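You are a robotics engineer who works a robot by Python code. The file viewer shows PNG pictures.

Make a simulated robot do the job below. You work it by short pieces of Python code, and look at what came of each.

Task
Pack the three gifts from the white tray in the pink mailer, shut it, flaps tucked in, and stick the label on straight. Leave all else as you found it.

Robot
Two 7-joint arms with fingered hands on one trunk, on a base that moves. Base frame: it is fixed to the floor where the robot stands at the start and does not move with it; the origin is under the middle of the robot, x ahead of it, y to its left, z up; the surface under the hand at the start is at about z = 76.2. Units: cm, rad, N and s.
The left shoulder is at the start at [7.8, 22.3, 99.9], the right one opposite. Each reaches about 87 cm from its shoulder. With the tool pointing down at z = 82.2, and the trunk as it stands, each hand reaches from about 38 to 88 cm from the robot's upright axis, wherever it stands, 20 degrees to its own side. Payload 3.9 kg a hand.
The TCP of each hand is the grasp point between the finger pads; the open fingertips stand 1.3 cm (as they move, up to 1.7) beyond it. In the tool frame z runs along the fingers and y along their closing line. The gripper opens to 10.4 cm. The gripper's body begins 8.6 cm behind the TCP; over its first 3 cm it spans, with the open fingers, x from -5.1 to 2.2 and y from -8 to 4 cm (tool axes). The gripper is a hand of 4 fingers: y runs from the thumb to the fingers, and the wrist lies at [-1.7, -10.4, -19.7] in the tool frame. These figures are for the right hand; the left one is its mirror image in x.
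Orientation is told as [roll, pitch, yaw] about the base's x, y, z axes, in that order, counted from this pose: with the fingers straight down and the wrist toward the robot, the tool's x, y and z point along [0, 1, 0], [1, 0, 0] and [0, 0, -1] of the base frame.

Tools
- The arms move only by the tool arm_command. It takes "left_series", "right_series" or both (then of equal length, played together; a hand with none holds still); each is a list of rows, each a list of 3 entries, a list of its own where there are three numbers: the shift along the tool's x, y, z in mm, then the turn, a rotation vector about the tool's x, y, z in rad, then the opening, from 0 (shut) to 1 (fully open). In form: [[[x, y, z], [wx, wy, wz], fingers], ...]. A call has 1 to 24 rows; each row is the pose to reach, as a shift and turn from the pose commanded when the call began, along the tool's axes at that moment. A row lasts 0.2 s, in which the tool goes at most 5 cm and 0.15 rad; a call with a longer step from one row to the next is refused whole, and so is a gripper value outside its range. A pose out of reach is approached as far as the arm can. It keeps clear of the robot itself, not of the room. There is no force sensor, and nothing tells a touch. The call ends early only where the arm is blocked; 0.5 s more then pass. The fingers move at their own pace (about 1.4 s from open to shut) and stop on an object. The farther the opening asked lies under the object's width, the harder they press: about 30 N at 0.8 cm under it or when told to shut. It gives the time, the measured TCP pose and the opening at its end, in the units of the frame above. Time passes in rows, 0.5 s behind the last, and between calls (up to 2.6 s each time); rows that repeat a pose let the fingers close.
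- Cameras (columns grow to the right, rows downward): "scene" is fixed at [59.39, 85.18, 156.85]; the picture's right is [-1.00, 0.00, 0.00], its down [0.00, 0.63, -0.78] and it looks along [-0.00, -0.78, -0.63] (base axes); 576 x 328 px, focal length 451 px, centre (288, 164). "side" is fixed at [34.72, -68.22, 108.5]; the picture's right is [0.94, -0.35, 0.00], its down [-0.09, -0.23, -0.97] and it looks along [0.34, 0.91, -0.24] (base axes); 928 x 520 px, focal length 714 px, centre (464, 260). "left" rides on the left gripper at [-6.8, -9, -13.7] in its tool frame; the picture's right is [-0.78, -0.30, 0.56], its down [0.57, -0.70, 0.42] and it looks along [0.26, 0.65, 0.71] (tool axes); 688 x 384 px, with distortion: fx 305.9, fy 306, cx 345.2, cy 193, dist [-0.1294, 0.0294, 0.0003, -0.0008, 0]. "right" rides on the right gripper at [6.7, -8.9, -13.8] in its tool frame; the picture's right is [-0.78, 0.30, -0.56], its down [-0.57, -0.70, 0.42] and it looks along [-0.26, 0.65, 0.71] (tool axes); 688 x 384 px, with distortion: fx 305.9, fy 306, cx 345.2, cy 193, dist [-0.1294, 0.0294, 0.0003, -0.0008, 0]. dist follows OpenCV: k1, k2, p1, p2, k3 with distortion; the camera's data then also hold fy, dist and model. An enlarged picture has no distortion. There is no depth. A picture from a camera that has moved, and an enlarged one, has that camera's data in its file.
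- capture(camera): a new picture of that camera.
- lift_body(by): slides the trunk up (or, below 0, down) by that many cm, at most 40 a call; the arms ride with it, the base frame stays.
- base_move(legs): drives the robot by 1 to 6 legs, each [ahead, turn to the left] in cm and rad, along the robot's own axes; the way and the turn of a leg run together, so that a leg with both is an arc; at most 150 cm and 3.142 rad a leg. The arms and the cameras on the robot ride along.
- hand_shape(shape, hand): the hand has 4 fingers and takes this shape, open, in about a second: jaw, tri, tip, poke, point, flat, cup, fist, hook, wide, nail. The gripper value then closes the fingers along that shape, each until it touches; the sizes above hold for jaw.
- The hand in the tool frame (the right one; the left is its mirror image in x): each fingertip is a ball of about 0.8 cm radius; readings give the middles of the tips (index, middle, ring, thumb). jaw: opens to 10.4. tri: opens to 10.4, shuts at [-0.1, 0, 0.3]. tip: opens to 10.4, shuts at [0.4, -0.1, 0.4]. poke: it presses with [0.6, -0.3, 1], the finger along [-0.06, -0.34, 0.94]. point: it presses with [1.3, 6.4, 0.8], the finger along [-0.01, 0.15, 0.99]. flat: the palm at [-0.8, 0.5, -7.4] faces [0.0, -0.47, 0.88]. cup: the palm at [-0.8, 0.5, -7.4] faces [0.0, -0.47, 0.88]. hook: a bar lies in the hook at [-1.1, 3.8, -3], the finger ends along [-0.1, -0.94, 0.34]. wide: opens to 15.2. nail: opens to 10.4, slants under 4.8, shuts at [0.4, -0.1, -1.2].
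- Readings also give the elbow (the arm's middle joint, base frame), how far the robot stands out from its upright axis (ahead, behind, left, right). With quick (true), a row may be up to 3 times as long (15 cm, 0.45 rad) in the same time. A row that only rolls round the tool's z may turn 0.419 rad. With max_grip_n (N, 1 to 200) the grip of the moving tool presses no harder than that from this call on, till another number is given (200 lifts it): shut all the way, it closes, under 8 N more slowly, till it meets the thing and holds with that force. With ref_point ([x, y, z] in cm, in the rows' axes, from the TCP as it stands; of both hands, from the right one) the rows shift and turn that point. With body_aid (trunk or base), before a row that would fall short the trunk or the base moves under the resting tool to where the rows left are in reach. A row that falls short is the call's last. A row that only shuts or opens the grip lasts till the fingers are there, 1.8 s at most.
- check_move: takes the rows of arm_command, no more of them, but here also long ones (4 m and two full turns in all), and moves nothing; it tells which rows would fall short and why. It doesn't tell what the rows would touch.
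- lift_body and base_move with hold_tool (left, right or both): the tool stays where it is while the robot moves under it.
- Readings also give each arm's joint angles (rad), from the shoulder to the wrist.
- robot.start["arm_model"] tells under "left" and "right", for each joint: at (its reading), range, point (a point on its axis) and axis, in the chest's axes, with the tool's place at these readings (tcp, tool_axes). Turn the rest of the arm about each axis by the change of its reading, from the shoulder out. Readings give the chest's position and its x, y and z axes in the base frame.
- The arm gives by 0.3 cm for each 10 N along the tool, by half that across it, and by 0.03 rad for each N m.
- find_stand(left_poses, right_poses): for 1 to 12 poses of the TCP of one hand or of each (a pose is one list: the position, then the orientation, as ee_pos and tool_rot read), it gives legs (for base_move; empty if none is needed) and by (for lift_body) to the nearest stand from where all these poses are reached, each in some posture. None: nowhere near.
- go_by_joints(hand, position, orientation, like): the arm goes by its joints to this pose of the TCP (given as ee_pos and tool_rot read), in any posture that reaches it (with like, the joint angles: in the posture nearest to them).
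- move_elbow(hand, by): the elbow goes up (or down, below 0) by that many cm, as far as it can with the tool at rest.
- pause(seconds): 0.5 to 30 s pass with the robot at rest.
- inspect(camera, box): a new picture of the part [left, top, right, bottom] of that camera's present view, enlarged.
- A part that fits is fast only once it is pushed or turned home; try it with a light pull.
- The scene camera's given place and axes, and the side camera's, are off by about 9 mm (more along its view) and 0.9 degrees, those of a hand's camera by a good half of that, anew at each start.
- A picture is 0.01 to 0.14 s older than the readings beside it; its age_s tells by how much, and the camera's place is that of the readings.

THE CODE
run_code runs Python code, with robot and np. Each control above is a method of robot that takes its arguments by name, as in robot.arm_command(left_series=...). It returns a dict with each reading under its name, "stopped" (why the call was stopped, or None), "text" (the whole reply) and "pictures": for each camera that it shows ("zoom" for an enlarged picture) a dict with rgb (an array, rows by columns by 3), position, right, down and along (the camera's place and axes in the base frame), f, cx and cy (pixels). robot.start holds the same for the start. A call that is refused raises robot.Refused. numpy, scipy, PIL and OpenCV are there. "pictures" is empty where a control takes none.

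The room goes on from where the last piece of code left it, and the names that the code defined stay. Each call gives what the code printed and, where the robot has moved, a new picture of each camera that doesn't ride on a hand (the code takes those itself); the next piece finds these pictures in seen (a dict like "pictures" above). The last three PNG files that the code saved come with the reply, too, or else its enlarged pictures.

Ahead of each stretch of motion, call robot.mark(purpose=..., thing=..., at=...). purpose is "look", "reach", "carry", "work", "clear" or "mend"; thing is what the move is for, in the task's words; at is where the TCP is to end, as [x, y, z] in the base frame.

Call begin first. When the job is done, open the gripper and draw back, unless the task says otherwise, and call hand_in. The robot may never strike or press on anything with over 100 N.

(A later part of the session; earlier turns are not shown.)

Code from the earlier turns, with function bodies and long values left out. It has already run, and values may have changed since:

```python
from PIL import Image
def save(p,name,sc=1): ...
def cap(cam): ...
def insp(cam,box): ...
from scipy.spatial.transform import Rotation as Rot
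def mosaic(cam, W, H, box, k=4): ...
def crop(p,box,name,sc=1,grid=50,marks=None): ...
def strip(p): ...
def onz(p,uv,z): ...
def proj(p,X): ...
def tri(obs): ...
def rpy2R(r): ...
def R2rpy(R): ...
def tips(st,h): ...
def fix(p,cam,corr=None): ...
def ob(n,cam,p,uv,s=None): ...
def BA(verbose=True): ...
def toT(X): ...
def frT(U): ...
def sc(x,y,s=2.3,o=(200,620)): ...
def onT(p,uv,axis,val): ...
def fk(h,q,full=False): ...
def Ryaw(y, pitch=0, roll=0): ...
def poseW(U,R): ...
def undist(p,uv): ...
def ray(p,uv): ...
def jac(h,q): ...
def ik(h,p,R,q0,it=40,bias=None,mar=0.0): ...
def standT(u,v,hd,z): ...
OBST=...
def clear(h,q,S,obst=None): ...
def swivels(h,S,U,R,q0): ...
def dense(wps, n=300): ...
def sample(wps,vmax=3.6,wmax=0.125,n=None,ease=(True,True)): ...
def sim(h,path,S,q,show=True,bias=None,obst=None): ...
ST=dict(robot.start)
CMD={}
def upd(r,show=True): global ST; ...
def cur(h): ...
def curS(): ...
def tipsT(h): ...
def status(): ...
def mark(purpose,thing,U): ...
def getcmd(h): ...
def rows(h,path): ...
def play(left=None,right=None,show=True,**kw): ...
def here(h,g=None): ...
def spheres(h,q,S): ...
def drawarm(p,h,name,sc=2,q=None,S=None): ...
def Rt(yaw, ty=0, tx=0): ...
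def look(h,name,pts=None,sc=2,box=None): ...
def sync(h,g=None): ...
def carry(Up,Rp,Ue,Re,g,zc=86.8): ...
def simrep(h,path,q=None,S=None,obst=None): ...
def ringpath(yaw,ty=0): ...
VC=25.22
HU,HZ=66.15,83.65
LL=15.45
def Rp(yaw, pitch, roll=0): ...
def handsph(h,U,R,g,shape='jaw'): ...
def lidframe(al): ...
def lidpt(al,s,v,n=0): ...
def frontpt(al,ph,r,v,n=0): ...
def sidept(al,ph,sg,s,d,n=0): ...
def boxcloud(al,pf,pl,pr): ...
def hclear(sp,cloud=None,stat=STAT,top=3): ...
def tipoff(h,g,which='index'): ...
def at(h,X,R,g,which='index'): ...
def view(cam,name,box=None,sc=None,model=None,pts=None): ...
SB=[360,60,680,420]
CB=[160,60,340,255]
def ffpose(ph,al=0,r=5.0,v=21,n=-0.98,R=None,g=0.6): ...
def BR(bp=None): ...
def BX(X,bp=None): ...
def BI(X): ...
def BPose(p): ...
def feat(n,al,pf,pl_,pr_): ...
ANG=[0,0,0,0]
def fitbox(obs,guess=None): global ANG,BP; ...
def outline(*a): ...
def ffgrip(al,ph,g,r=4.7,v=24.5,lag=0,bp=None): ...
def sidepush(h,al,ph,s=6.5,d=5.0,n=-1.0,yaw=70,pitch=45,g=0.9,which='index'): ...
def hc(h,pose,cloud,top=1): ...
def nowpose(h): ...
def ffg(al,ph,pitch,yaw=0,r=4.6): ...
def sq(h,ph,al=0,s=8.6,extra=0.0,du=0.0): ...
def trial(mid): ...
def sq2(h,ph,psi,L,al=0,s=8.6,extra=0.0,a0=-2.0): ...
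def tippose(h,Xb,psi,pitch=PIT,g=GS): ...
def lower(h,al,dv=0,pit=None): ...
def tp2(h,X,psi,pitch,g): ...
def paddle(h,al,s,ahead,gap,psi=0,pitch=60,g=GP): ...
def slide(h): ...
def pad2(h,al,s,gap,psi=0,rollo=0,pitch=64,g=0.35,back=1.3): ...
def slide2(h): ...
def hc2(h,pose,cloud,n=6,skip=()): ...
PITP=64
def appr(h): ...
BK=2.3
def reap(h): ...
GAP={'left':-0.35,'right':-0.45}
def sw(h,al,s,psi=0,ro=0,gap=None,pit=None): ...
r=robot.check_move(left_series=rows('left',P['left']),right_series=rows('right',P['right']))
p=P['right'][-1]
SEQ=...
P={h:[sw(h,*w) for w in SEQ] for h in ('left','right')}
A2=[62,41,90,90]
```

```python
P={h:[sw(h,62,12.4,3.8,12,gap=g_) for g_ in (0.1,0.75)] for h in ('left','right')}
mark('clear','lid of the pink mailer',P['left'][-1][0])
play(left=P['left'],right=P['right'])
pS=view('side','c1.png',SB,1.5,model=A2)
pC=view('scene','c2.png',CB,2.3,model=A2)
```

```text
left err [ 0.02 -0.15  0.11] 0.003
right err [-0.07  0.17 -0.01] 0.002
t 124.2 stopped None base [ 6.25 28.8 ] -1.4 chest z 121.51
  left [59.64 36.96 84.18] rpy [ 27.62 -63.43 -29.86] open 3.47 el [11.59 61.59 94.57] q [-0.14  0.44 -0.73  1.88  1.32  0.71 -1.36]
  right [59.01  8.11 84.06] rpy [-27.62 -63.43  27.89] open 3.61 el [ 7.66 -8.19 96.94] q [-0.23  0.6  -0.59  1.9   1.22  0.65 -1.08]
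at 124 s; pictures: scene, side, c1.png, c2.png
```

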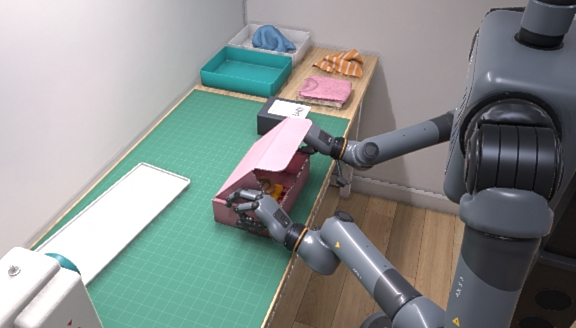

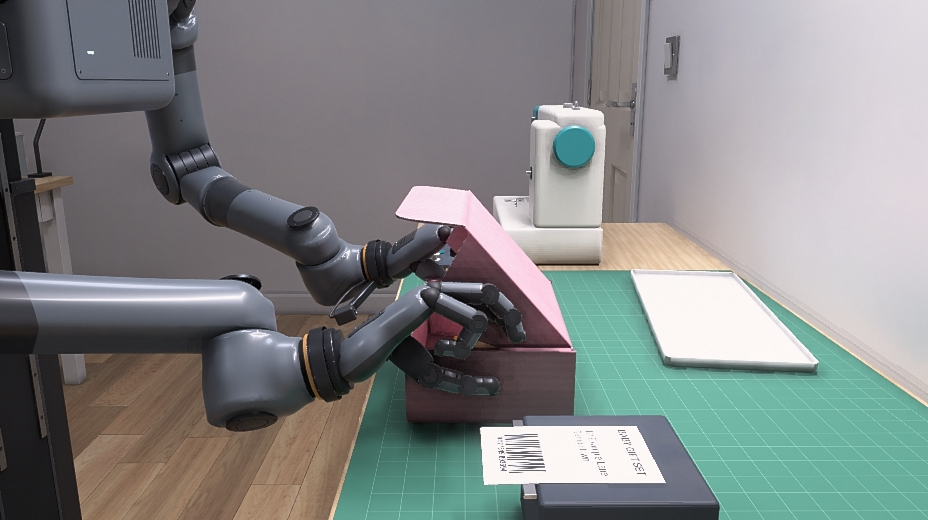

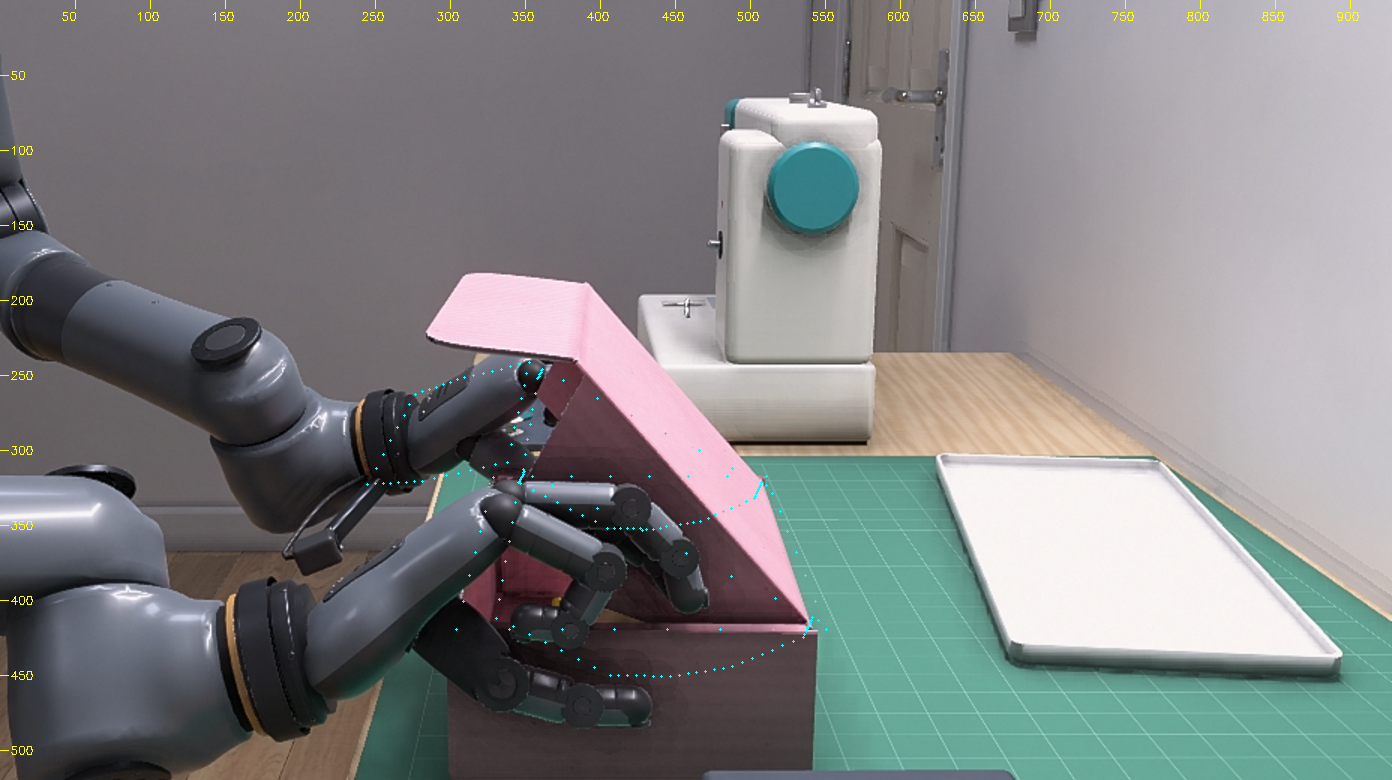

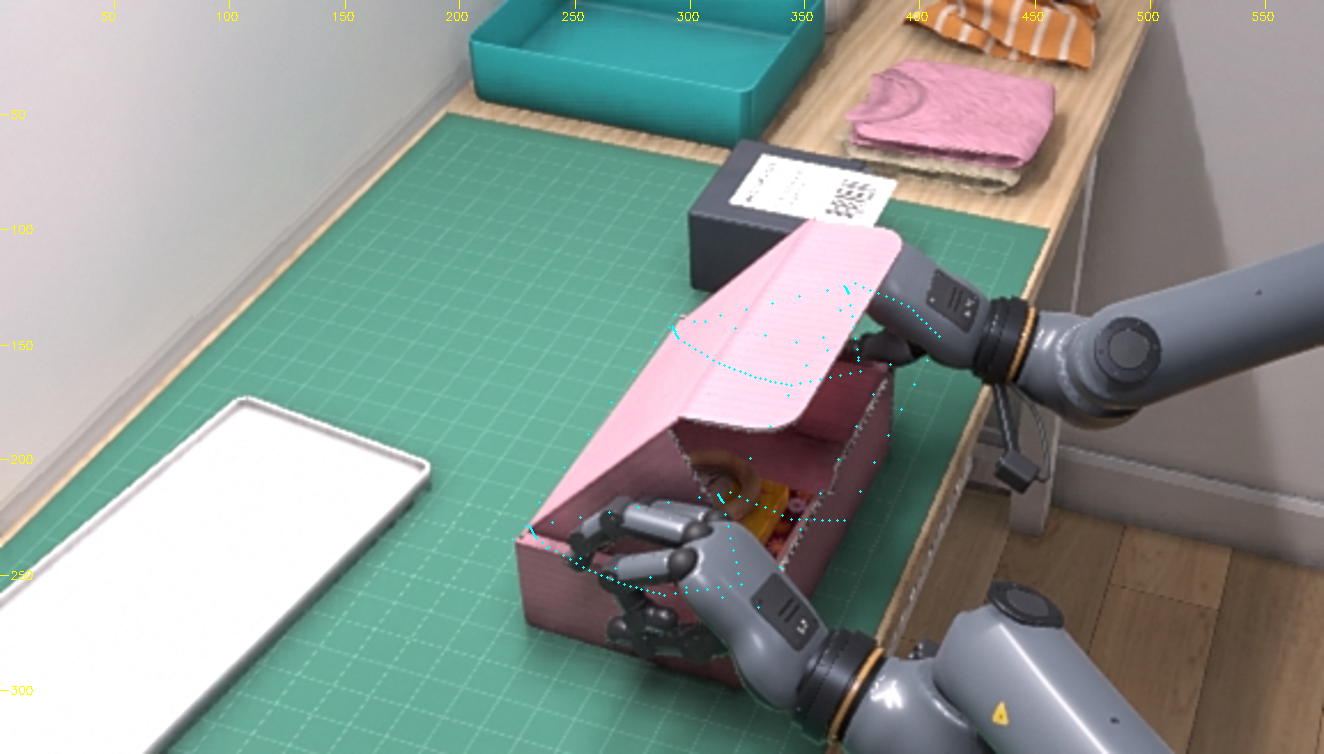

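```python
pS=view('side','c1.png',SB,1.5,model=[41,41,88,88])
fitbox([(pS,1.5,dict(BRt=(817,631),lidR=(576,361),lidL=(588,283))),(pC,2.3,dict(BLt=(516,543),BLb=(527,623),lidL=(678,418),lidR=(814,219),FRt=(893,366)))],guess=None)
A2=list(ANG); A2[2]=A2[3]=88
view('left','l.png',None,1.8,model=A2); view('right','r.png',None,1.8,model=A2)
p=fix(insp('side',[400,260,600,380]),'side'); Image.fromarray(p['rgb']).save('z.png')
```

```text
BP [ 0.26 -2.65 -1.39] ANG [41.07 40.55 93.13 89.18] res [ 0.03 -0.05  0.12  0.09 -0.12  0.13  0.04 -0.15  0.06  0.07 -0.22  0.2  -0.01 -0.17  0.14  0.07]
at 124 s; pictures: l.png, r.png, z.png
```

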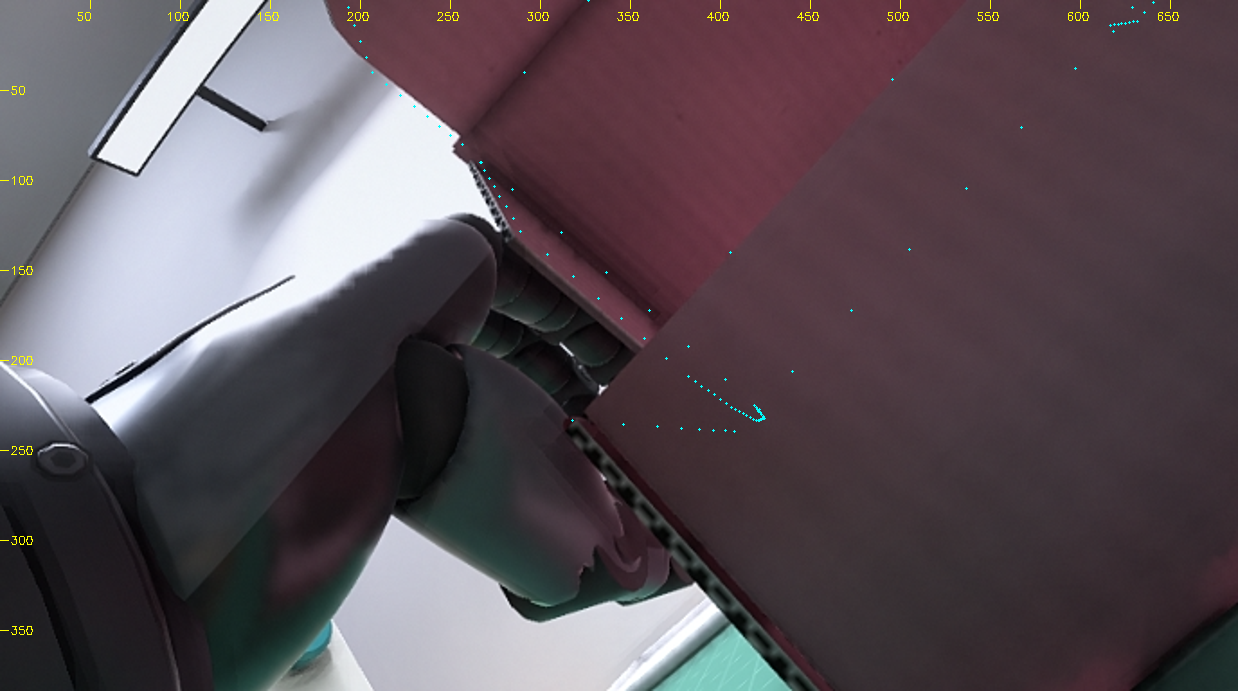

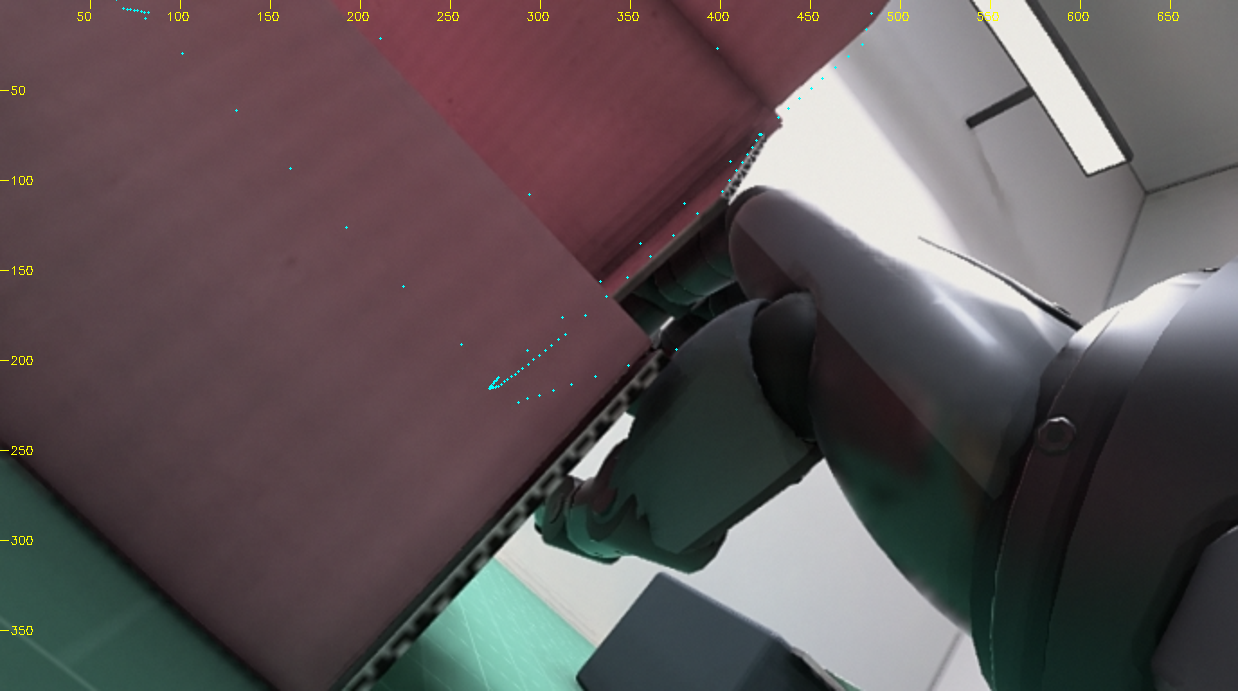

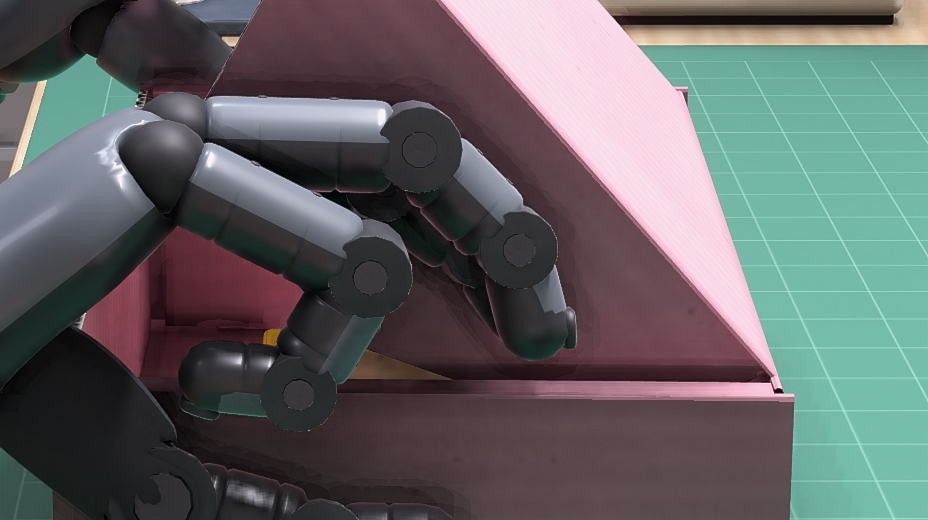

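```python
print(lidpt(41,7,VC,1)-lidpt(41,7,VC,0), frontpt(41,41,5,VC,1)-frontpt(41,41,5,VC,0), frontpt(41,41,6.5,VC))
from scipy.spatial import cKDTree
for ph in (95,100,105,110,115):
    c=boxcloud(65,ph,88,88); d=cKDTree(c['ff']).query(c['rf'])[0]; k=d.argmin()
    print(ph,'ff-rf',d.min().round(2),c['rf'][k].round(1),'tip',frontpt(65,ph,6.5,VC).round(2))
c=boxcloud(0,0,90,90); F=c['ff']; print('ff half width by r',[(round(r_,1),np.abs(F[np.abs(F[:,2]-HZ-LL-r_)<0.25][:,1]-VC).max().round(1)) for r_ in (0.4,2,3,4,5,6,6.4)])
F=c['rf']; print('side top s by d',[(d_,(F[np.abs(HU-F[:,0]-d_)<0.25][:,2].max()-HZ).round(1)) for d_ in (0.4,2,4,6,6.4)])
GL=0.35; GR=0.35
def RLm(yaw=-75,pit=20,tilt=12): return Rot.from_euler('y',tilt,degrees=True).as_matrix()@Rp(yaw,pit)
def lpress(al,s=7.5,n=0.85,v=0.8,R=None): return BPose(at('left',lidpt(al,s,VC+v,n),RLm() if R is None else R,GL,'thumb'))
def rpush(al,ph,r=5.0,n=0.85,v=-0.8,psi=12,pit=58): return BPose(at('right',frontpt(al,ph,r,VC+v,n),Rp(psi,pit),GR,'middle'))
print(RLm().round(2))
def hh(pl_,pr_):
    A=handsph('left',*pl_,'tri'); B=handsph('right',*pr_,'tri')
    return min((round(float(np.linalg.norm(a[0]-b[0])-a[1]-b[1]),1),a[2],b[2]) for a in A for b in B)
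for al,ph,r_ in [(41,41,5),(47,41,5),(49,60,5),(51,80,5),(53,95,5),(54,108,5),(65,108,4.9),(72,105,3.1)]:
    c=boxcloud(al,ph,88,88); pl_,pr_=lpress(al),rpush(al,ph,r_)
    print(al,ph,'L',hc2('left',pl_,c,4),'\n     R',hc2('right',pr_,c,6),hh(pl_,pr_))
```

```text
[-0.75  0.   -0.66] [-0.14  0.   -0.99] [49.58 25.22 96.21]
95 ff-rf 0.82 [52.7 14.2 89.3] tip [49.92 25.22 84.07]
100 ff-rf 0.75 [52.7 14.2 89.3] tip [50.47 25.22 83.9 ]
105 ff-rf 0.68 [52.7 14.2 89.3] tip [51.02 25.22 83.78]
110 ff-rf 0.55 [52.2 14.1 85.5] tip [51.58 25.22 83.7 ]
115 ff-rf 0.27 [52.2 14.1 85.5] tip [52.15 25.22 83.68]
ff half width by r [(0.4, np.float64(10.9)), (2, np.float64(10.9)), (3, np.float64(10.9)), (4, np.float64(10.9)), (5, np.float64(10.9)), (6, np.float64(10.9)), (6.4, np.float64(10.9))]
side top s by d [(0.4, np.float64(14.6)), (2, np.float64(14.2)), (4, np.float64(13.4)), (6, np.float64(12.6)), (6.4, np.float64(12.6))]
[[ 0.94  0.31 -0.11]
 [ 0.26 -0.91 -0.33]
 [-0.2   0.28 -0.94]]
41 41 L [(-0.9, 'thumb', 'lid'), (-0.1, 'index_tip', 'lid'), (0.1, 'thumb_tip', 'lid'), (0.4, 'index', 'lid')] 
     R [(-0.6, 'index', 'ff'), (-0.6, 'middle', 'ff'), (0.1, 'index_tip', 'ff'), (0.1, 'middle_tip', 'ff'), (0.3, 'ring', 'ff'), (4.4, 'middle_tip', 'lid')] (8.0, 'cam', 'index')
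47 41 L [(-0.9, 'thumb', 'lid'), (-0.0, 'index_tip', 'lid'), (0.1, 'thumb_tip', 'lid'), (0.5, 'index', 'lid')] 
     R [(-0.6, 'index', 'ff'), (-0.6, 'middle', 'ff'), (0.1, 'index_tip', 'ff'), (0.1, 'middle_tip', 'ff'), (0.3, 'ring', 'ff'), (4.3, 'ring_tip', 'ff')] (8.6, 'cam', 'index')
49 60 L [(-0.9, 'thumb', 'lid'), (0.0, 'index_tip', 'lid'), (0.1, 'thumb_tip', 'lid'), (0.5, 'index', 'lid')] 
     R [(-0.7, 'index', 'ff'), (-0.6, 'middle', 'ff'), (-0.1, 'index_tip', 'ff'), (0.1, 'middle_tip', 'ff'), (0.7, 'ring', 'ff'), (3.8, 'thumb_tip', 'front')] (8.4, 'thumb', 'index_tip')
51 80 L [(-0.9, 'thumb', 'lid'), (0.0, 'index_tip', 'lid'), (0.1, 'thumb_tip', 'lid'), (0.5, 'index', 'lid')] 
     R [(-0.6, 'index', 'ff'), (-0.6, 'middle', 'ff'), (-0.3, 'index_tip', 'ff'), (0.1, 'middle_tip', 'ff'), (1.1, 'ring', 'ff'), (2.0, 'thumb_tip', 'front')] (7.4, 'thumb', 'middle_tip')
53 95 L [(-0.8, 'thumb', 'lid'), (0.0, 'index_tip', 'lid'), (0.1, 'thumb_tip', 'lid'), (0.5, 'index', 'lid')] 
     R [(-0.8, 'index', 'ff'), (-0.7, 'middle', 'ff'), (-0.3, 'index_tip', 'ff'), (0.1, 'middle_tip', 'ff'), (0.7, 'thumb_tip', 'front'), (1.2, 'ring', 'ff')] (6.4, 'thumb', 'index_tip')
54 108 L [(-0.8, 'thumb', 'lid'), (0.0, 'index_tip', 'lid'), (0.1, 'thumb_tip', 'lid'), (0.5, 'index', 'lid')] 
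     R [(-0.7, 'index', 'ff'), (-0.7, 'middle', 'ff'), (-0.3, 'index_tip', 'ff'), (-0.3, 'thumb_tip', 'front'), (0.1, 'middle_tip', 'ff'), (0.2, 'thumb', 'front')] (5.3, 'thumb', 'middle_tip')
65 108 L [(-0.7, 'thumb', 'lid'), (0.1, 'index_tip', 'lid'), (0.1, 'thumb_tip', 'lid'), (0.4, 'middle_tip', 'lid')] 
     R [(-1.0, 'middle', 'ff'), (-0.7, 'index', 'ff'), (-0.4, 'index_tip', 'ff'), (0.1, 'middle_tip', 'ff'), (0.2, 'thumb_tip', 'front'), (0.7, 'thumb', 'front')] (5.2, 'thumb_tip', 'middle_tip')
72 105 L [(-0.6, 'thumb', 'lid'), (0.0, 'index_tip', 'lid'), (0.1, 'thumb_tip', 'lid'), (0.2, 'middle_tip', 'lid')] 
     R [(-0.8, 'middle', 'ff'), (-0.7, 'index', 'ff'), (-0.3, 'index_tip', 'ff'), (0.1, 'middle', 'lid'), (0.1, 'middle_tip', 'ff'), (0.4, 'index', 'lid')] (5.2, 'thumb', 'middle_tip')
at 124 s; pictures: none, as the robot has not moved
```

```python
GL=0.35; GR=0.5
def lpress(al,s=7.5,n=0.85,v=0.8,R=None): return BPose(at('left',lidpt(al,s,VC+v,-n),RLm() if R is None else R,GL,'thumb'))
def rpush(al,ph,r=5.0,n=0.85,v=-0.8,psi=12,pit=52): return BPose(at('right',frontpt(al,ph,r,VC+v,-n),Rp(psi,pit),GR,'middle'))
TP=[(41,41,5),(47,41,5),(50,60,5),(54,80,5),(57,95,5),(59,105,5),(61,109,5),(65,109,4.7),(72,105,3.1)]
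for al,ph,r_ in TP:
    c=boxcloud(al,ph,88,88); pl_,pr_=lpress(al),rpush(al,ph,r_)
    print(al,ph,'tip',frontpt(al,ph,6.5,VC)[[0,2]].round(1),'L',hc2('left',pl_,c,4),'\n     R',hc2('right',pr_,c,7),hh(pl_,pr_))
```

```text
41 41 tip [49.6 96.2] L [(0.0, 'thumb_tip', 'lid'), (0.3, 'thumb', 'lid'), (1.6, 'index_tip', 'lid'), (2.1, 'index', 'lid')] 
     R [(0.0, 'index_tip', 'ff'), (0.1, 'middle_tip', 'ff'), (0.5, 'index', 'ff'), (0.5, 'middle', 'ff'), (1.4, 'ring', 'ff'), (4.5, 'middle_tip', 'lid'), (4.6, 'thumb_tip', 'ff')] (8.2, 'cam', 'index')
47 41 tip [48.4 94.4] L [(0.0, 'thumb_tip', 'lid'), (0.3, 'thumb', 'lid'), (1.7, 'index_tip', 'lid'), (2.2, 'index', 'lid')] 
     R [(0.1, 'index_tip', 'ff'), (0.1, 'middle_tip', 'ff'), (0.6, 'index', 'ff'), (0.6, 'middle', 'ff'), (1.6, 'ring', 'ff'), (4.5, 'middle_tip', 'lid'), (4.5, 'thumb_tip', 'ff')] (9.0, 'cam', 'index')
50 60 tip [48.2 91.4] L [(0.0, 'thumb_tip', 'lid'), (0.3, 'thumb', 'lid'), (1.7, 'index_tip', 'lid'), (2.2, 'index', 'lid')] 
     R [(0.1, 'middle_tip', 'ff'), (0.3, 'index_tip', 'ff'), (0.6, 'middle', 'ff'), (0.8, 'index', 'ff'), (2.2, 'ring', 'ff'), (4.4, 'middle_tip', 'lid'), (4.4, 'thumb_tip', 'ff')] (10.0, 'cam', 'index')
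54 80 tip [49.  88.2] L [(0.0, 'thumb_tip', 'lid'), (0.4, 'thumb', 'lid'), (1.7, 'index_tip', 'lid'), (2.2, 'index', 'lid')] 
     R [(0.1, 'middle_tip', 'ff'), (0.4, 'index_tip', 'ff'), (0.6, 'middle', 'ff'), (0.9, 'index', 'ff'), (2.8, 'ring', 'ff'), (4.2, 'middle', 'lid'), (4.4, 'middle_tip', 'lid')] (9.6, 'thumb', 'middle_tip')
57 95 tip [50.1 86.3] L [(0.0, 'thumb_tip', 'lid'), (0.4, 'thumb', 'lid'), (1.7, 'index_tip', 'lid'), (2.3, 'index', 'lid')] 
     R [(0.1, 'middle_tip', 'ff'), (0.5, 'index_tip', 'ff'), (0.5, 'middle', 'ff'), (0.9, 'index', 'ff'), (2.9, 'ring', 'ff'), (3.5, 'middle_tip', 'front'), (3.6, 'index_tip', 'front')] (8.8, 'thumb', 'middle_tip')
59 105 tip [51.1 85.4] L [(0.0, 'thumb_tip', 'lid'), (0.4, 'thumb', 'lid'), (1.7, 'index_tip', 'lid'), (2.3, 'index', 'lid')] 
     R [(0.1, 'middle_tip', 'ff'), (0.4, 'middle', 'ff'), (0.5, 'index_tip', 'ff'), (0.8, 'index', 'ff'), (2.5, 'index_tip', 'front'), (2.5, 'middle_tip', 'front'), (2.8, 'ring', 'ff')] (8.0, 'thumb_tip', 'middle_tip')
61 109 tip [51.5 84.7] L [(0.0, 'thumb_tip', 'lid'), (0.4, 'thumb', 'lid'), (1.7, 'index_tip', 'lid'), (2.2, 'middle_tip', 'lid')] 
     R [(0.1, 'middle_tip', 'ff'), (0.3, 'middle', 'ff'), (0.5, 'index_tip', 'ff'), (0.8, 'index', 'ff'), (1.8, 'index_tip', 'front'), (1.8, 'middle_tip', 'front'), (2.3, 'index', 'front')] (7.7, 'thumb_tip', 'middle_tip')
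65 109 tip [51.5 83.7] L [(0.0, 'thumb_tip', 'lid'), (0.4, 'thumb', 'lid'), (1.7, 'index_tip', 'lid'), (2.1, 'middle_tip', 'lid')] 
     R [(0.1, 'middle_tip', 'ff'), (0.3, 'middle', 'ff'), (0.5, 'index_tip', 'ff'), (0.8, 'index', 'ff'), (1.0, 'middle_tip', 'front'), (1.1, 'index_tip', 'front'), (1.5, 'middle', 'front')] (7.6, 'thumb_tip', 'middle_tip')
72 105 tip [51.1 81.9] L [(0.0, 'thumb_tip', 'lid'), (0.4, 'thumb', 'lid'), (1.7, 'index_tip', 'lid'), (1.9, 'middle_tip', 'lid')] 
     R [(0.1, 'middle_tip', 'ff'), (0.3, 'middle', 'ff'), (0.5, 'index_tip', 'ff'), (0.7, 'index', 'ff'), (0.8, 'middle_tip', 'front'), (0.9, 'index_tip', 'front'), (1.3, 'middle', 'front')] (7.5, 'thumb_tip', 'middle_tip')
at 124 s; pictures: none, as the robot has not moved
```

```python
def sh(p,d,g=None): return (p[0]+BR()@np.array(d,float),p[1],p[2] if g is None else g)
def mid(p,q,f,U=None,g=None):
    R=(Rot.from_rotvec(Rot.from_matrix(q[1]@p[1].T).as_rotvec()*f)).as_matrix()@p[1]
    return (p[0]*(1-f)+q[0]*f if U is None else BX(U),R,p[2] if g is None else g)
hl,hr=here('left'),here('right')
print(BI(hl[0]),BI(hr[0]),BI(lpress(41)[0]),BI(rpush(41,41)[0]))
WL=[hl,sh(hl,(0,2.6,0.6)),mid(hl,lpress(41),0.22,(60.5,43.0,90.5)),mid(hl,lpress(41),0.62,(63.5,37.5,95.5)),mid(hl,lpress(41),0.95,(64.2,27,93.3)),lpress(41,n=1.6),lpress(44),lpress(47)]
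WR=[hr,sh(hr,(0,-2.6,0.6)),mid(hr,rpush(41,41),0.3,(55,7.0,91),GR),mid(hr,rpush(41,41),0.7,(50.5,11,97.5),GR),rpush(41,41,n=3.4,v=-5),rpush(42,41,n=2.2),rpush(44.5,41,n=1.8),rpush(47,41,n=1.5)]
L=sample(WL,vmax=3.2,wmax=0.12); R_=sample(WR,n=len(L)); print(len(L))
R_=[(p[0],p[1],0.35 if i<3 else GR) for i,p in enumerate(R_)]
c=boxcloud(41,41,88,88)
for a,b in zip(L,R_): print(np.round(BI(a[0]),1),hc2('left',a,c,2),np.round(BI(b[0]),1),hc2('right',b,c,2),hh(a,b))
TL=[lpress(w[0]) for w in TP[2:]]; TR=[rpush(*w) for w in TP[2:]]
simrep('left',list(L)+TL,obst={'table':OBST['table']}); simrep('right',list(R_)+TR,obst={'table':OBST['table'],'disp':OBST['disp']})
k=24-len(L)
r=robot.check_move(left_series=rows('left',list(L)+TL[-k:]),right_series=rows('right',list(R_)+TR[-k:])); print(r['text'][:300])
```

```text
[59.01 39.78 84.07] [59.19 10.6  84.07] [62.7  23.72 90.8 ] [48.59 24.99 94.44]
18
[59.  40.4 84.1] [(1.0, 'index', 'lf'), (1.6, 'palm', 'lf')] [59.2 10.1 84.1] [(1.0, 'index', 'rf'), (1.5, 'palm', 'rf')] (16.6, 'cam', 'cam')
[59.  42.2 84.5] [(2.8, 'index', 'lf'), (3.0, 'cam', 'table')] [59.2  8.7 84.3] [(2.4, 'index', 'rf'), (2.8, 'palm', 'rf')] (19.8, 'cam', 'cam')
[59.5 42.8 86.8] [(3.5, 'index', 'lf'), (3.8, 'index', 'lid')] [58.6  7.6 85.9] [(3.6, 'index', 'rf'), (4.0, 'index', 'lid')] (22.9, 'cam', 'cam')
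[59.9 42.9 88.7] [(4.0, 'index', 'lf'), (4.1, 'index', 'lid')] [57.3  7.2 87.8] [(4.0, 'index', 'rf'), (4.1, 'index', 'lid')] (25.2, 'cam', 'cam')
[60.4 43.  90.3] [(4.7, 'index', 'lf'), (4.7, 'index_tip', 'lf')] [55.9  7.1 89.7] [(4.3, 'index', 'ff'), (4.5, 'index', 'lid')] (27.4, 'cam', 'cam')
[61.  42.8 91.7] [(5.0, 'index_tip', 'lf'), (5.1, 'index', 'lf')] [54.6  7.  91.7] [(4.6, 'index', 'ff'), (4.7, 'index', 'lid')] (29.2, 'cam', 'cam')
[61.7 42.  92.9] [(5.2, 'index_tip', 'lf'), (5.2, 'index_tip', 'lid')] [53.3  7.6 93.6] [(4.5, 'index', 'ff'), (4.5, 'index_tip', 'ff')] (29.4, 'index', 'index')
[62.3 40.9 94.1] [(5.5, 'index_tip', 'lf'), (5.5, 'index_tip', 'lid')] [52.2  8.5 95.5] [(4.2, 'index_tip', 'ff'), (4.4, 'index', 'ff')] (27.9, 'index', 'index')
[62.9 39.6 94.9] [(5.0, 'thumb_tip', 'lf'), (5.1, 'thumb_tip', 'lid')] [51.1  9.9 97.1] [(4.1, 'index_tip', 'ff'), (4.4, 'index', 'ff')] (25.9, 'index', 'index')
[63.4 38.1 95.4] [(4.5, 'thumb_tip', 'lf'), (4.5, 'thumb_tip', 'lid')] [50.2 12.  97.5] [(2.7, 'thumb_tip', 'ff'), (2.8, 'thumb', 'ff')] (23.1, 'index', 'index_tip')
[63.6 36.5 95.5] [(3.8, 'thumb_tip', 'lf'), (3.8, 'thumb_tip', 'lid')] [49.8 14.3 97.4] [(1.6, 'thumb_tip', 'ff'), (1.8, 'thumb', 'ff')] (20.1, 'index', 'index_tip')
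[63.8 34.6 95.2] [(3.3, 'thumb_tip', 'lid'), (3.4, 'thumb', 'lid')] [49.4 16.6 97.3] [(1.9, 'thumb_tip', 'ff'), (2.1, 'thumb', 'ff')] (17.0, 'index', 'index_tip')
[64.  32.3 94.8] [(3.2, 'thumb_tip', 'lid'), (3.3, 'thumb', 'lid')] [49.2 19.  97.1] [(2.2, 'thumb_tip', 'ff'), (2.4, 'thumb', 'ff')] (14.3, 'index', 'index_tip')
[64.1 29.6 94.1] [(3.0, 'thumb_tip', 'lid'), (3.2, 'thumb', 'lid')] [48.9 21.3 96.9] [(2.5, 'index_tip', 'ff'), (2.5, 'middle_tip', 'ff')] (12.5, 'index', 'index_tip')
[64.2 26.7 93.2] [(2.6, 'thumb_tip', 'lid'), (2.8, 'thumb', 'lid')] [48.7 23.6 96.4] [(2.0, 'index_tip', 'ff'), (2.0, 'middle_tip', 'ff')] (11.7, 'thumb', 'index_tip')
[63.7 24.1 91.9] [(1.5, 'thumb_tip', 'lid'), (1.7, 'thumb', 'lid')] [48.3 25.  95.1] [(0.6, 'index_tip', 'ff'), (0.6, 'middle_tip', 'ff')] (9.3, 'cam', 'index')
[62.5 23.7 90.7] [(-0.2, 'thumb_tip', 'lid'), (0.1, 'thumb', 'lid')] [47.5 25.  93.9] [(-0.7, 'index_tip', 'ff'), (-0.6, 'middle_tip', 'ff')] (8.9, 'cam', 'index')
[62.1 23.7 90.3] [(-0.7, 'thumb_tip', 'lid'), (-0.5, 'thumb', 'lid')] [47.3 25.  93.5] [(-0.6, 'middle', 'ff'), (-0.5, 'middle_tip', 'ff')] (8.8, 'cam', 'index')
25 rows; min clear (2.6, 'cam', 'table') row 0 max err 0.01 min margin 0.00 j5 row 12 min|q6| 0.04 end el [ 43.35  58.78 123.89] [ 1.51  0.71 -1.78  1.5   2.83 -0.36 -1.11] end clear (14.8, 'thumb', 'table')
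25 rows; min clear (2.7, 'cam', 'table') row 0 max err 0.72 min margin 0.00 j4 row 10 min|q6| 0.04 end el [-4.99  7.23 97.69] [-0.7   0.08 -0.35  2.09  2.6  -0.15 -2.7 ] end clear (6.9, 'thumb', 'table')
right hand would fall short: row 15, 16, 17, 18, 19, 20, 21, 22, 23, 24 (row 15: the arm would meet the robot's body; short by 0.9 cm and 0.0 rad; another posture of the arm reaches the last pose; with body_aid the robot looks for a place from which the rows are in reach)
left fingertips at the last
at 124 s; pictures: scene, side
```

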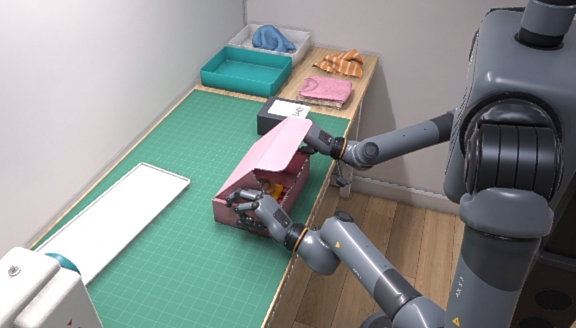

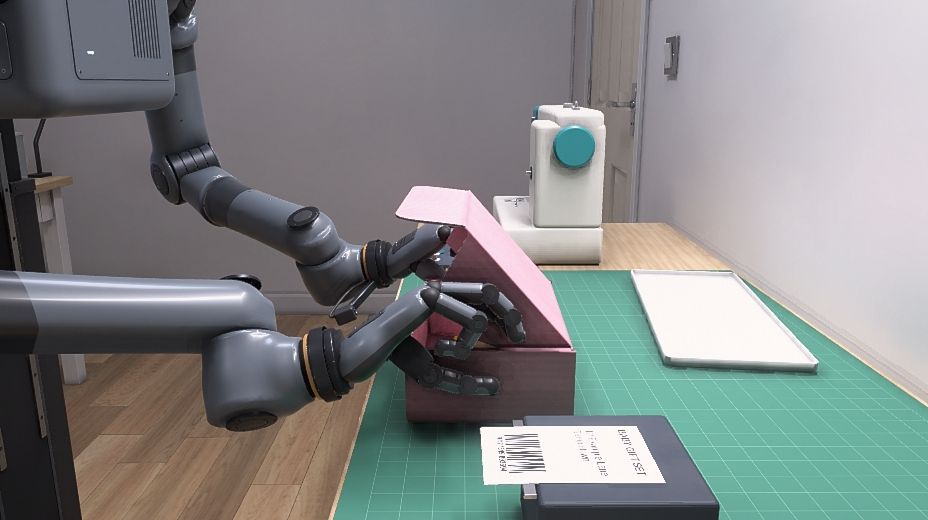

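```python
print([ (k,ST[k]) for k in ST if 'stand' in k or 'out' in k or 'ahead' in k])
print(curS())
S0=curS()
import copy
def shiftS(S,du,dz=0):
    S=copy.deepcopy(S); return S
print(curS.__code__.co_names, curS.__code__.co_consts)
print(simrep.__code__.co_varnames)
```

```text
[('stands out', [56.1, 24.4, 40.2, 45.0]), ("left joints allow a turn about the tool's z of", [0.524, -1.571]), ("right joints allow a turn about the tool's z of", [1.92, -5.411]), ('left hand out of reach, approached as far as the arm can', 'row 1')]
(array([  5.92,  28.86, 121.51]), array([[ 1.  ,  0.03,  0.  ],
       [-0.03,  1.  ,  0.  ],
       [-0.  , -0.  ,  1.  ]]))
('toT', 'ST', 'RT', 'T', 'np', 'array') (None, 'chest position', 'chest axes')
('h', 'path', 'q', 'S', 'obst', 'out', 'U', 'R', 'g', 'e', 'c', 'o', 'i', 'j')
at 124 s; pictures: none, as the robot has not moved
```

```python
def stand(du,dz=0):
    c,A=curS(); return (c+A[:,0]*du+np.array([0,0,dz]),A)
def follow(h,du,dz=0):
    q=np.array(ST[h+'_joint angles']); p=here(h)
    for f in np.linspace(0,1,8)[1:]:
        c,A=stand(du*f,dz*f); o=ik(h,A.T@(p[0]-c),A.T@p[1],q); q=o[0] if isinstance(o,tuple) else o
    return q
print(follow('right',-12).round(2), follow('left',-12).round(2))
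for du in (-10,-14):
  for psi,pit in ((12,52),(25,52)):
    rp=lambda *a,**k: rpush(*a,psi=psi,pit=pit,**k)
    WR=[hr,sh(hr,(0,-2.6,0.6)),mid(hr,rp(41,41),0.3,(55,7.0,91),GR),mid(hr,rp(41,41),0.7,(50,11,97.5),GR),rp(41,41,n=3.4,v=-5),rp(42,41,n=2.2),rp(44.5,41,n=1.8),rp(47,41,n=1.5)]
    R_=sample(WR,n=18); TR=sample([R_[-1]]+[rp(*w) for w in TP[2:]],n=12)
    print(du,psi,pit); o=simrep('right',list(R_)+list(TR),q=follow('right',du),S=stand(du),obst={'table':OBST['table']})
  o=simrep('left',list(L)+TL,q=follow('left',du),S=stand(du),obst={'table':OBST['table']})
```

```text
[ 0.11  0.5  -0.57  1.56  1.28  0.57 -1.02] [ 0.17  0.33 -0.66  1.53  1.39  0.64 -1.27]
-10 12 52
30 rows; min clear (2.7, 'cam', 'table') row 0 max err 0.01 min margin 0.16 j4 row 11 min|q6| 0.22 end el [ 0.96 -5.48 95.13] [-0.11  0.5  -0.69  2.    1.95  0.54 -1.64] end clear (6.9, 'thumb', 'table')
-10 25 52
30 rows; min clear (2.7, 'cam', 'table') row 0 max err 0.01 min margin 0.20 j4 row 11 min|q6| 0.18 end el [ 1.04 -8.03 96.46] [-0.11  0.59 -0.6   2.    1.97  0.25 -1.55] end clear (6.6, 'thumb', 'table')
25 rows; min clear (2.6, 'cam', 'table') row 0 max err 0.01 min margin 0.00 j5 row 9 min|q6| 0.01 end el [ 34.25  52.52 119.13] [ 1.42  0.45 -1.63  0.88  2.77 -0.72 -1.16] end clear (14.8, 'thumb', 'table')
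-14 12 52
30 rows; min clear (2.7, 'cam', 'table') row 0 max err 0.01 min margin 0.18 j5 row 12 min|q6| 0.20 end el [ 0.54 -5.   95.02] [ 0.01  0.48 -0.67  1.9   2.02  0.53 -1.64] end clear (6.9, 'thumb', 'table')
-14 25 52
30 rows; min clear (2.7, 'cam', 'table') row 0 max err 0.01 min margin 0.18 j5 row 13 min|q6| 0.16 end el [ 0.92 -7.81 96.49] [ 0.02  0.58 -0.61  1.89  2.02  0.25 -1.54] end clear (6.6, 'thumb', 'table')
25 rows; min clear (2.6, 'cam', 'table') row 0 max err 37.04 min margin 0.00 j4 row 16 min|q6| 0.02 end el [ 28.55  43.74 115.13] [ 1.27  0.05 -0.46  0.26  1.61 -1.12 -1.18] end clear (14.8, 'thumb', 'table')
at 124 s; pictures: none, as the robot has not moved
```

```python
du=-10; qL=follow('left',du)
for yaw,pit,tilt in ((-35,5,0),(-45,10,0),(-50,15,0),(-50,20,5),(-60,25,0),(-60,25,8),(-65,30,5),(-40,15,8)):
    Rl=RLm(yaw,pit,tilt); lp=lambda al,**k: lpress(al,R=Rl,**k)
    e=lp(41,n=3.2)
    WL=[hl,sh(hl,(0,2.6,0.6)),mid(hl,e,0.22,(60.5,43.0,90.5)),mid(hl,e,0.62,(63.5,37.5,96)),mid(hl,e,0.95,BI(e[0])+[0,3,0.3]),lp(41,n=1.6),lp(44),lp(47)]
    L=sample(WL,n=18); TL=[lp(a) for a in (55,65,75,85,90)]
    print(yaw,pit,tilt,hc2('left',lp(41),boxcloud(41,41,88,88),4),hh(lp(41),rpush(41,41,n=2.5,psi=20)),hh(lp(61),rpush(61,109,psi=20)))
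    simrep('left',list(L)+TL,q=qL,S=stand(du),obst={'table':OBST['table']})
```

```text
-35 5 0 [(0.0, 'thumb_tip', 'lid'), (0.2, 'thumb', 'lid'), (3.1, 'index_tip', 'lid'), (3.5, 'thumb', 'ff')] (-0.1, 'cam', 'middle') (7.4, 'thumb', 'middle')
23 rows; min clear (2.6, 'cam', 'table') row 0 max err 31.69 min margin 0.00 j3 row 7 min|q6| 0.07 end el [ 21.4   68.2  135.14] [-1.15  2.57  0.92  2.03  2.86  0.14 -0.77] end clear (23.3, 'thumb', 'table')
-45 10 0 [(0.0, 'thumb_tip', 'lid'), (0.1, 'thumb', 'lid'), (2.8, 'index_tip', 'lid'), (3.3, 'index', 'lid')] (-0.1, 'cam', 'index') (7.4, 'thumb', 'middle')
23 rows; min clear (2.6, 'cam', 'table') row 0 max err 1.43 min margin 0.00 j3 row 9 min|q6| 0.01 end el [ 33.09  43.43 129.74] [ 1.9   0.22 -2.43  1.36  2.72  0.2  -0.18] end clear (13.2, 'thumb', 'table')
-50 15 0 [(0.0, 'thumb_tip', 'lid'), (0.1, 'thumb', 'lid'), (2.8, 'index_tip', 'lid'), (3.2, 'index', 'lid')] (1.0, 'cam', 'index') (7.4, 'thumb', 'middle')
23 rows; min clear (2.6, 'cam', 'table') row 0 max err 0.01 min margin 0.00 j5 row 12 min|q6| 0.00 end el [ 34.37  49.87 127.27] [ 1.74  0.43 -2.16  1.36  2.84  0.13 -0.69] end clear (12.8, 'thumb', 'table')
-50 20 5 [(0.0, 'thumb_tip', 'lid'), (0.1, 'thumb', 'lid'), (3.0, 'index_tip', 'lid'), (3.4, 'index', 'lid')] (1.9, 'cam', 'index') (7.5, 'thumb', 'middle')
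23 rows; min clear (2.6, 'cam', 'table') row 0 max err 0.01 min margin 0.00 j5 row 11 min|q6| 0.01 end el [ 34.48  52.51 125.42] [ 1.65  0.5  -2.04  1.34  2.83  0.08 -0.77] end clear (12.7, 'thumb', 'table')
-60 25 0 [(0.0, 'thumb_tip', 'lid'), (0.1, 'thumb', 'lid'), (2.2, 'cam', 'ff'), (2.6, 'flange', 'ff')] (4.2, 'cam', 'index') (7.5, 'thumb', 'index')
23 rows; min clear (2.6, 'cam', 'table') row 0 max err 0.01 min margin 0.00 j5 row 12 min|q6| 0.01 end el [ 33.34  58.28 119.5 ] [ 1.37  0.64 -1.68  1.33  2.82 -0.08 -1.26] end clear (12.0, 'thumb', 'table')
-60 25 8 [(0.0, 'thumb_tip', 'lid'), (0.1, 'thumb', 'lid'), (2.7, 'index_tip', 'lid'), (3.1, 'index', 'lid')] (4.6, 'cam', 'index') (7.6, 'thumb', 'middle_tip')
23 rows; min clear (2.6, 'cam', 'table') row 0 max err 0.01 min margin 0.00 j5 row 10 min|q6| 0.04 end el [ 33.83  56.57 120.22] [ 1.42  0.59 -1.73  1.23  2.82 -0.21 -1.1 ] end clear (12.3, 'thumb', 'table')
-65 30 5 [(0.0, 'thumb_tip', 'lid'), (0.1, 'thumb', 'lid'), (2.2, 'cam', 'ff'), (2.6, 'index_tip', 'lid')] (6.1, 'cam', 'index') (7.6, 'thumb', 'middle')
23 rows; min clear (2.6, 'cam', 'table') row 0 max err 0.01 min margin 0.00 j5 row 7 min|q6| 0.03 end el [ 32.6   58.97 116.5 ] [ 1.25  0.63 -1.51  1.22  2.81 -0.3  -1.35] end clear (11.7, 'thumb', 'table')
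-40 15 8 [(0.0, 'thumb_tip', 'lid'), (0.2, 'thumb', 'lid'), (3.1, 'index_tip', 'lid'), (3.6, 'index', 'lid')] (0.6, 'cam', 'index') (7.5, 'thumb', 'middle')
23 rows; min clear (2.6, 'cam', 'table') row 0 max err 27.73 min margin 0.00 j3 row 8 min|q6| 0.02 end el [ 33.25  43.84 129.44] [ 1.89  0.23 -2.42  1.34  2.72  0.17 -0.07] end clear (13.2, 'thumb', 'table')
at 124 s; pictures: none, as the robot has not moved
```

```python
Rl=RLm(-68,27,5); lp=lambda al,**k: lpress(al,R=Rl,**k)
def qs(h,path,q,S):
    out=[]
    for U,R,g in path:
        o=ik(h,S[1].T@(U-S[0]),S[1].T@R,q); q=o[0] if isinstance(o,tuple) else o; out.append(q)
    return np.array(out)
for pm in (66,60,54):
    B=BR(); e=lp(41,n=3.2)
    WL=[hl,sh(hl,(0,2.6,0.6)),(BX((60.5,43,88.5)),B@Rp(-28,pm+3,-3),GL),(BX((62,41,93.5)),B@Rp(-52,pm),GL),(BX((63.5,35,96)),B@Rp(-64,42),GL),mid(hl,e,1,BI(e[0])+[0,2.5,0.3]),lp(41,n=1.6),lp(44),lp(47)]
    L=sample(WL,vmax=3.2,wmax=0.12); TL=[lp(a) for a in (55,65,75,85,90)]
    print(pm,len(L)); simrep('left',list(L)+TL,q=qL,S=stand(du),obst={'table':OBST['table']})
    print(qs('left',list(L),qL,stand(du))[::2].round(2))
print(hc2('left',lp(41),boxcloud(41,41,88,88),5))
```

```text
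66 20
25 rows; min clear (2.6, 'cam', 'table') row 0 max err 0.01 min margin 0.58 j3 row 16 min|q6| 0.36 end el [ 32.58  58.53 115.9 ] [ 1.27  0.61 -1.85  1.2   0.51  0.36  1.01] end clear (12.0, 'thumb', 'table')
[[ 0.11  0.36 -0.66  1.61  1.39  0.63 -1.29]
 [ 0.11  0.47 -0.64  1.67  1.39  0.58 -1.12]
 [ 0.21  0.62 -0.75  1.63  1.28  0.6  -0.68]
 [ 0.37  0.79 -0.92  1.57  1.12  0.64 -0.26]
 [ 0.58  0.9  -1.14  1.47  0.93  0.73  0.11]
 [ 0.81  0.93 -1.33  1.38  0.77  0.74  0.42]
 [ 1.02  0.96 -1.5   1.4   0.66  0.59  0.64]
 [ 1.29  0.87 -1.75  1.31  0.55  0.52  0.93]
 [ 1.46  0.64 -1.99  1.1   0.52  0.54  1.2 ]
 [ 1.41  0.6  -1.94  1.14  0.52  0.44  1.14]]
60 20
25 rows; min clear (2.6, 'cam', 'table') row 0 max err 0.01 min margin 0.56 j3 row 16 min|q6| 0.36 end el [ 32.66  58.45 116.13] [ 1.28  0.61 -1.86  1.21  0.54  0.36  0.99] end clear (12.0, 'thumb', 'table')
[[ 0.11  0.36 -0.66  1.61  1.39  0.64 -1.29]
 [ 0.09  0.46 -0.61  1.69  1.44  0.54 -1.2 ]
 [ 0.16  0.6  -0.64  1.7   1.42  0.44 -0.87]
 [ 0.31  0.79 -0.81  1.67  1.25  0.45 -0.41]
 [ 0.56  0.94 -1.09  1.57  1.02  0.56  0.03]
 [ 0.82  0.98 -1.34  1.45  0.81  0.66  0.39]
 [ 1.06  0.97 -1.54  1.41  0.67  0.57  0.64]
 [ 1.32  0.86 -1.8   1.3   0.57  0.52  0.94]
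 [ 1.47  0.63 -2.01  1.09  0.55  0.54  1.18]
 [ 1.42  0.6  -1.95  1.15  0.56  0.44  1.12]]
54 19
24 rows; min clear (2.6, 'cam', 'table') row 0 max err 0.01 min margin 0.53 j3 row 15 min|q6| 0.12 end el [ 32.78  58.31 116.5 ] [ 1.29  0.61 -1.88  1.22  0.59  0.36  0.95] end clear (12.0, 'thumb', 'table')
[[ 0.11  0.36 -0.66  1.61  1.39  0.63 -1.29]
 [ 0.08  0.44 -0.58  1.71  1.5   0.49 -1.27]
 [ 0.1   0.54 -0.49  1.76  1.7   0.25 -1.21]
 [ 0.28  0.8  -0.69  1.74  1.5   0.25 -0.66]
 [ 0.59  0.99 -1.08  1.64  1.09  0.43 -0.01]
 [ 0.91  1.03 -1.42  1.5   0.83  0.57  0.42]
 [ 1.2   0.94 -1.68  1.39  0.67  0.54  0.73]
 [ 1.44  0.75 -1.95  1.21  0.6   0.53  1.05]
 [ 1.47  0.58 -2.01  1.1   0.61  0.5   1.14]
 [ 1.43  0.61 -1.96  1.18  0.6   0.43  1.08]]
[(0.0, 'thumb_tip', 'lid'), (0.2, 'thumb', 'lid'), (2.3, 'index_tip', 'lid'), (2.7, 'index', 'lid'), (2.9, 'cam', 'ff')]
at 124 s; pictures: none, as the robot has not moved
```

```python
hl,hr=here('left'),here('right')
L=[sh(hl,(0,1.2,0.1)),sh(hl,(0,2.6,0.6))]; R_=[sh(hr,(0,-1.2,0.1)),sh(hr,(0,-2.6,0.6))]
mark('clear','lid of the pink mailer',R_[-1][0]+np.array([-10,0,0]))
play(left=L,right=R_,show=False)
r=robot.base_move(legs=[[-10,0]],hold_tool='left'); upd(r); CMD.clear(); status()
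pS=view('side','c1.png',SB,1.5,model=A2)
pC=view('scene','c2.png',CB,2.3,model=A2)
```

```text
t 127.6 stopped None base [-4.01 28.83] -1.7 chest z 121.58
  left [59.48 39.56 84.75] rpy [ 27.96 -63.54 -30.03] open 3.59 el [ 8.88 60.15 94.26] q [ 0.09  0.39 -0.63  1.65  1.4   0.62 -1.28]
  right [48.9   5.72 84.57] rpy [-27.85 -63.48  27.89] open 3.61 el [-2.55 -9.81 97.99] q [-0.24  0.67 -0.56  1.92  1.24  0.65 -1.04]
t 127.6 stopped None base [-4.01 28.83] -1.7 chest z 121.58
  left [59.48 39.56 84.75] rpy [ 27.96 -63.54 -30.03] open 3.59 el [ 8.88 60.15 94.26] q [ 0.09  0.39 -0.63  1.65  1.4   0.62 -1.28]
  right [48.9   5.72 84.57] rpy [-27.85 -63.48  27.89] open 3.61 el [-2.55 -9.81 97.99] q [-0.24  0.67 -0.56  1.92  1.24  0.65 -1.04]
at 128 s; pictures: scene, side, c1.png, c2.png
```

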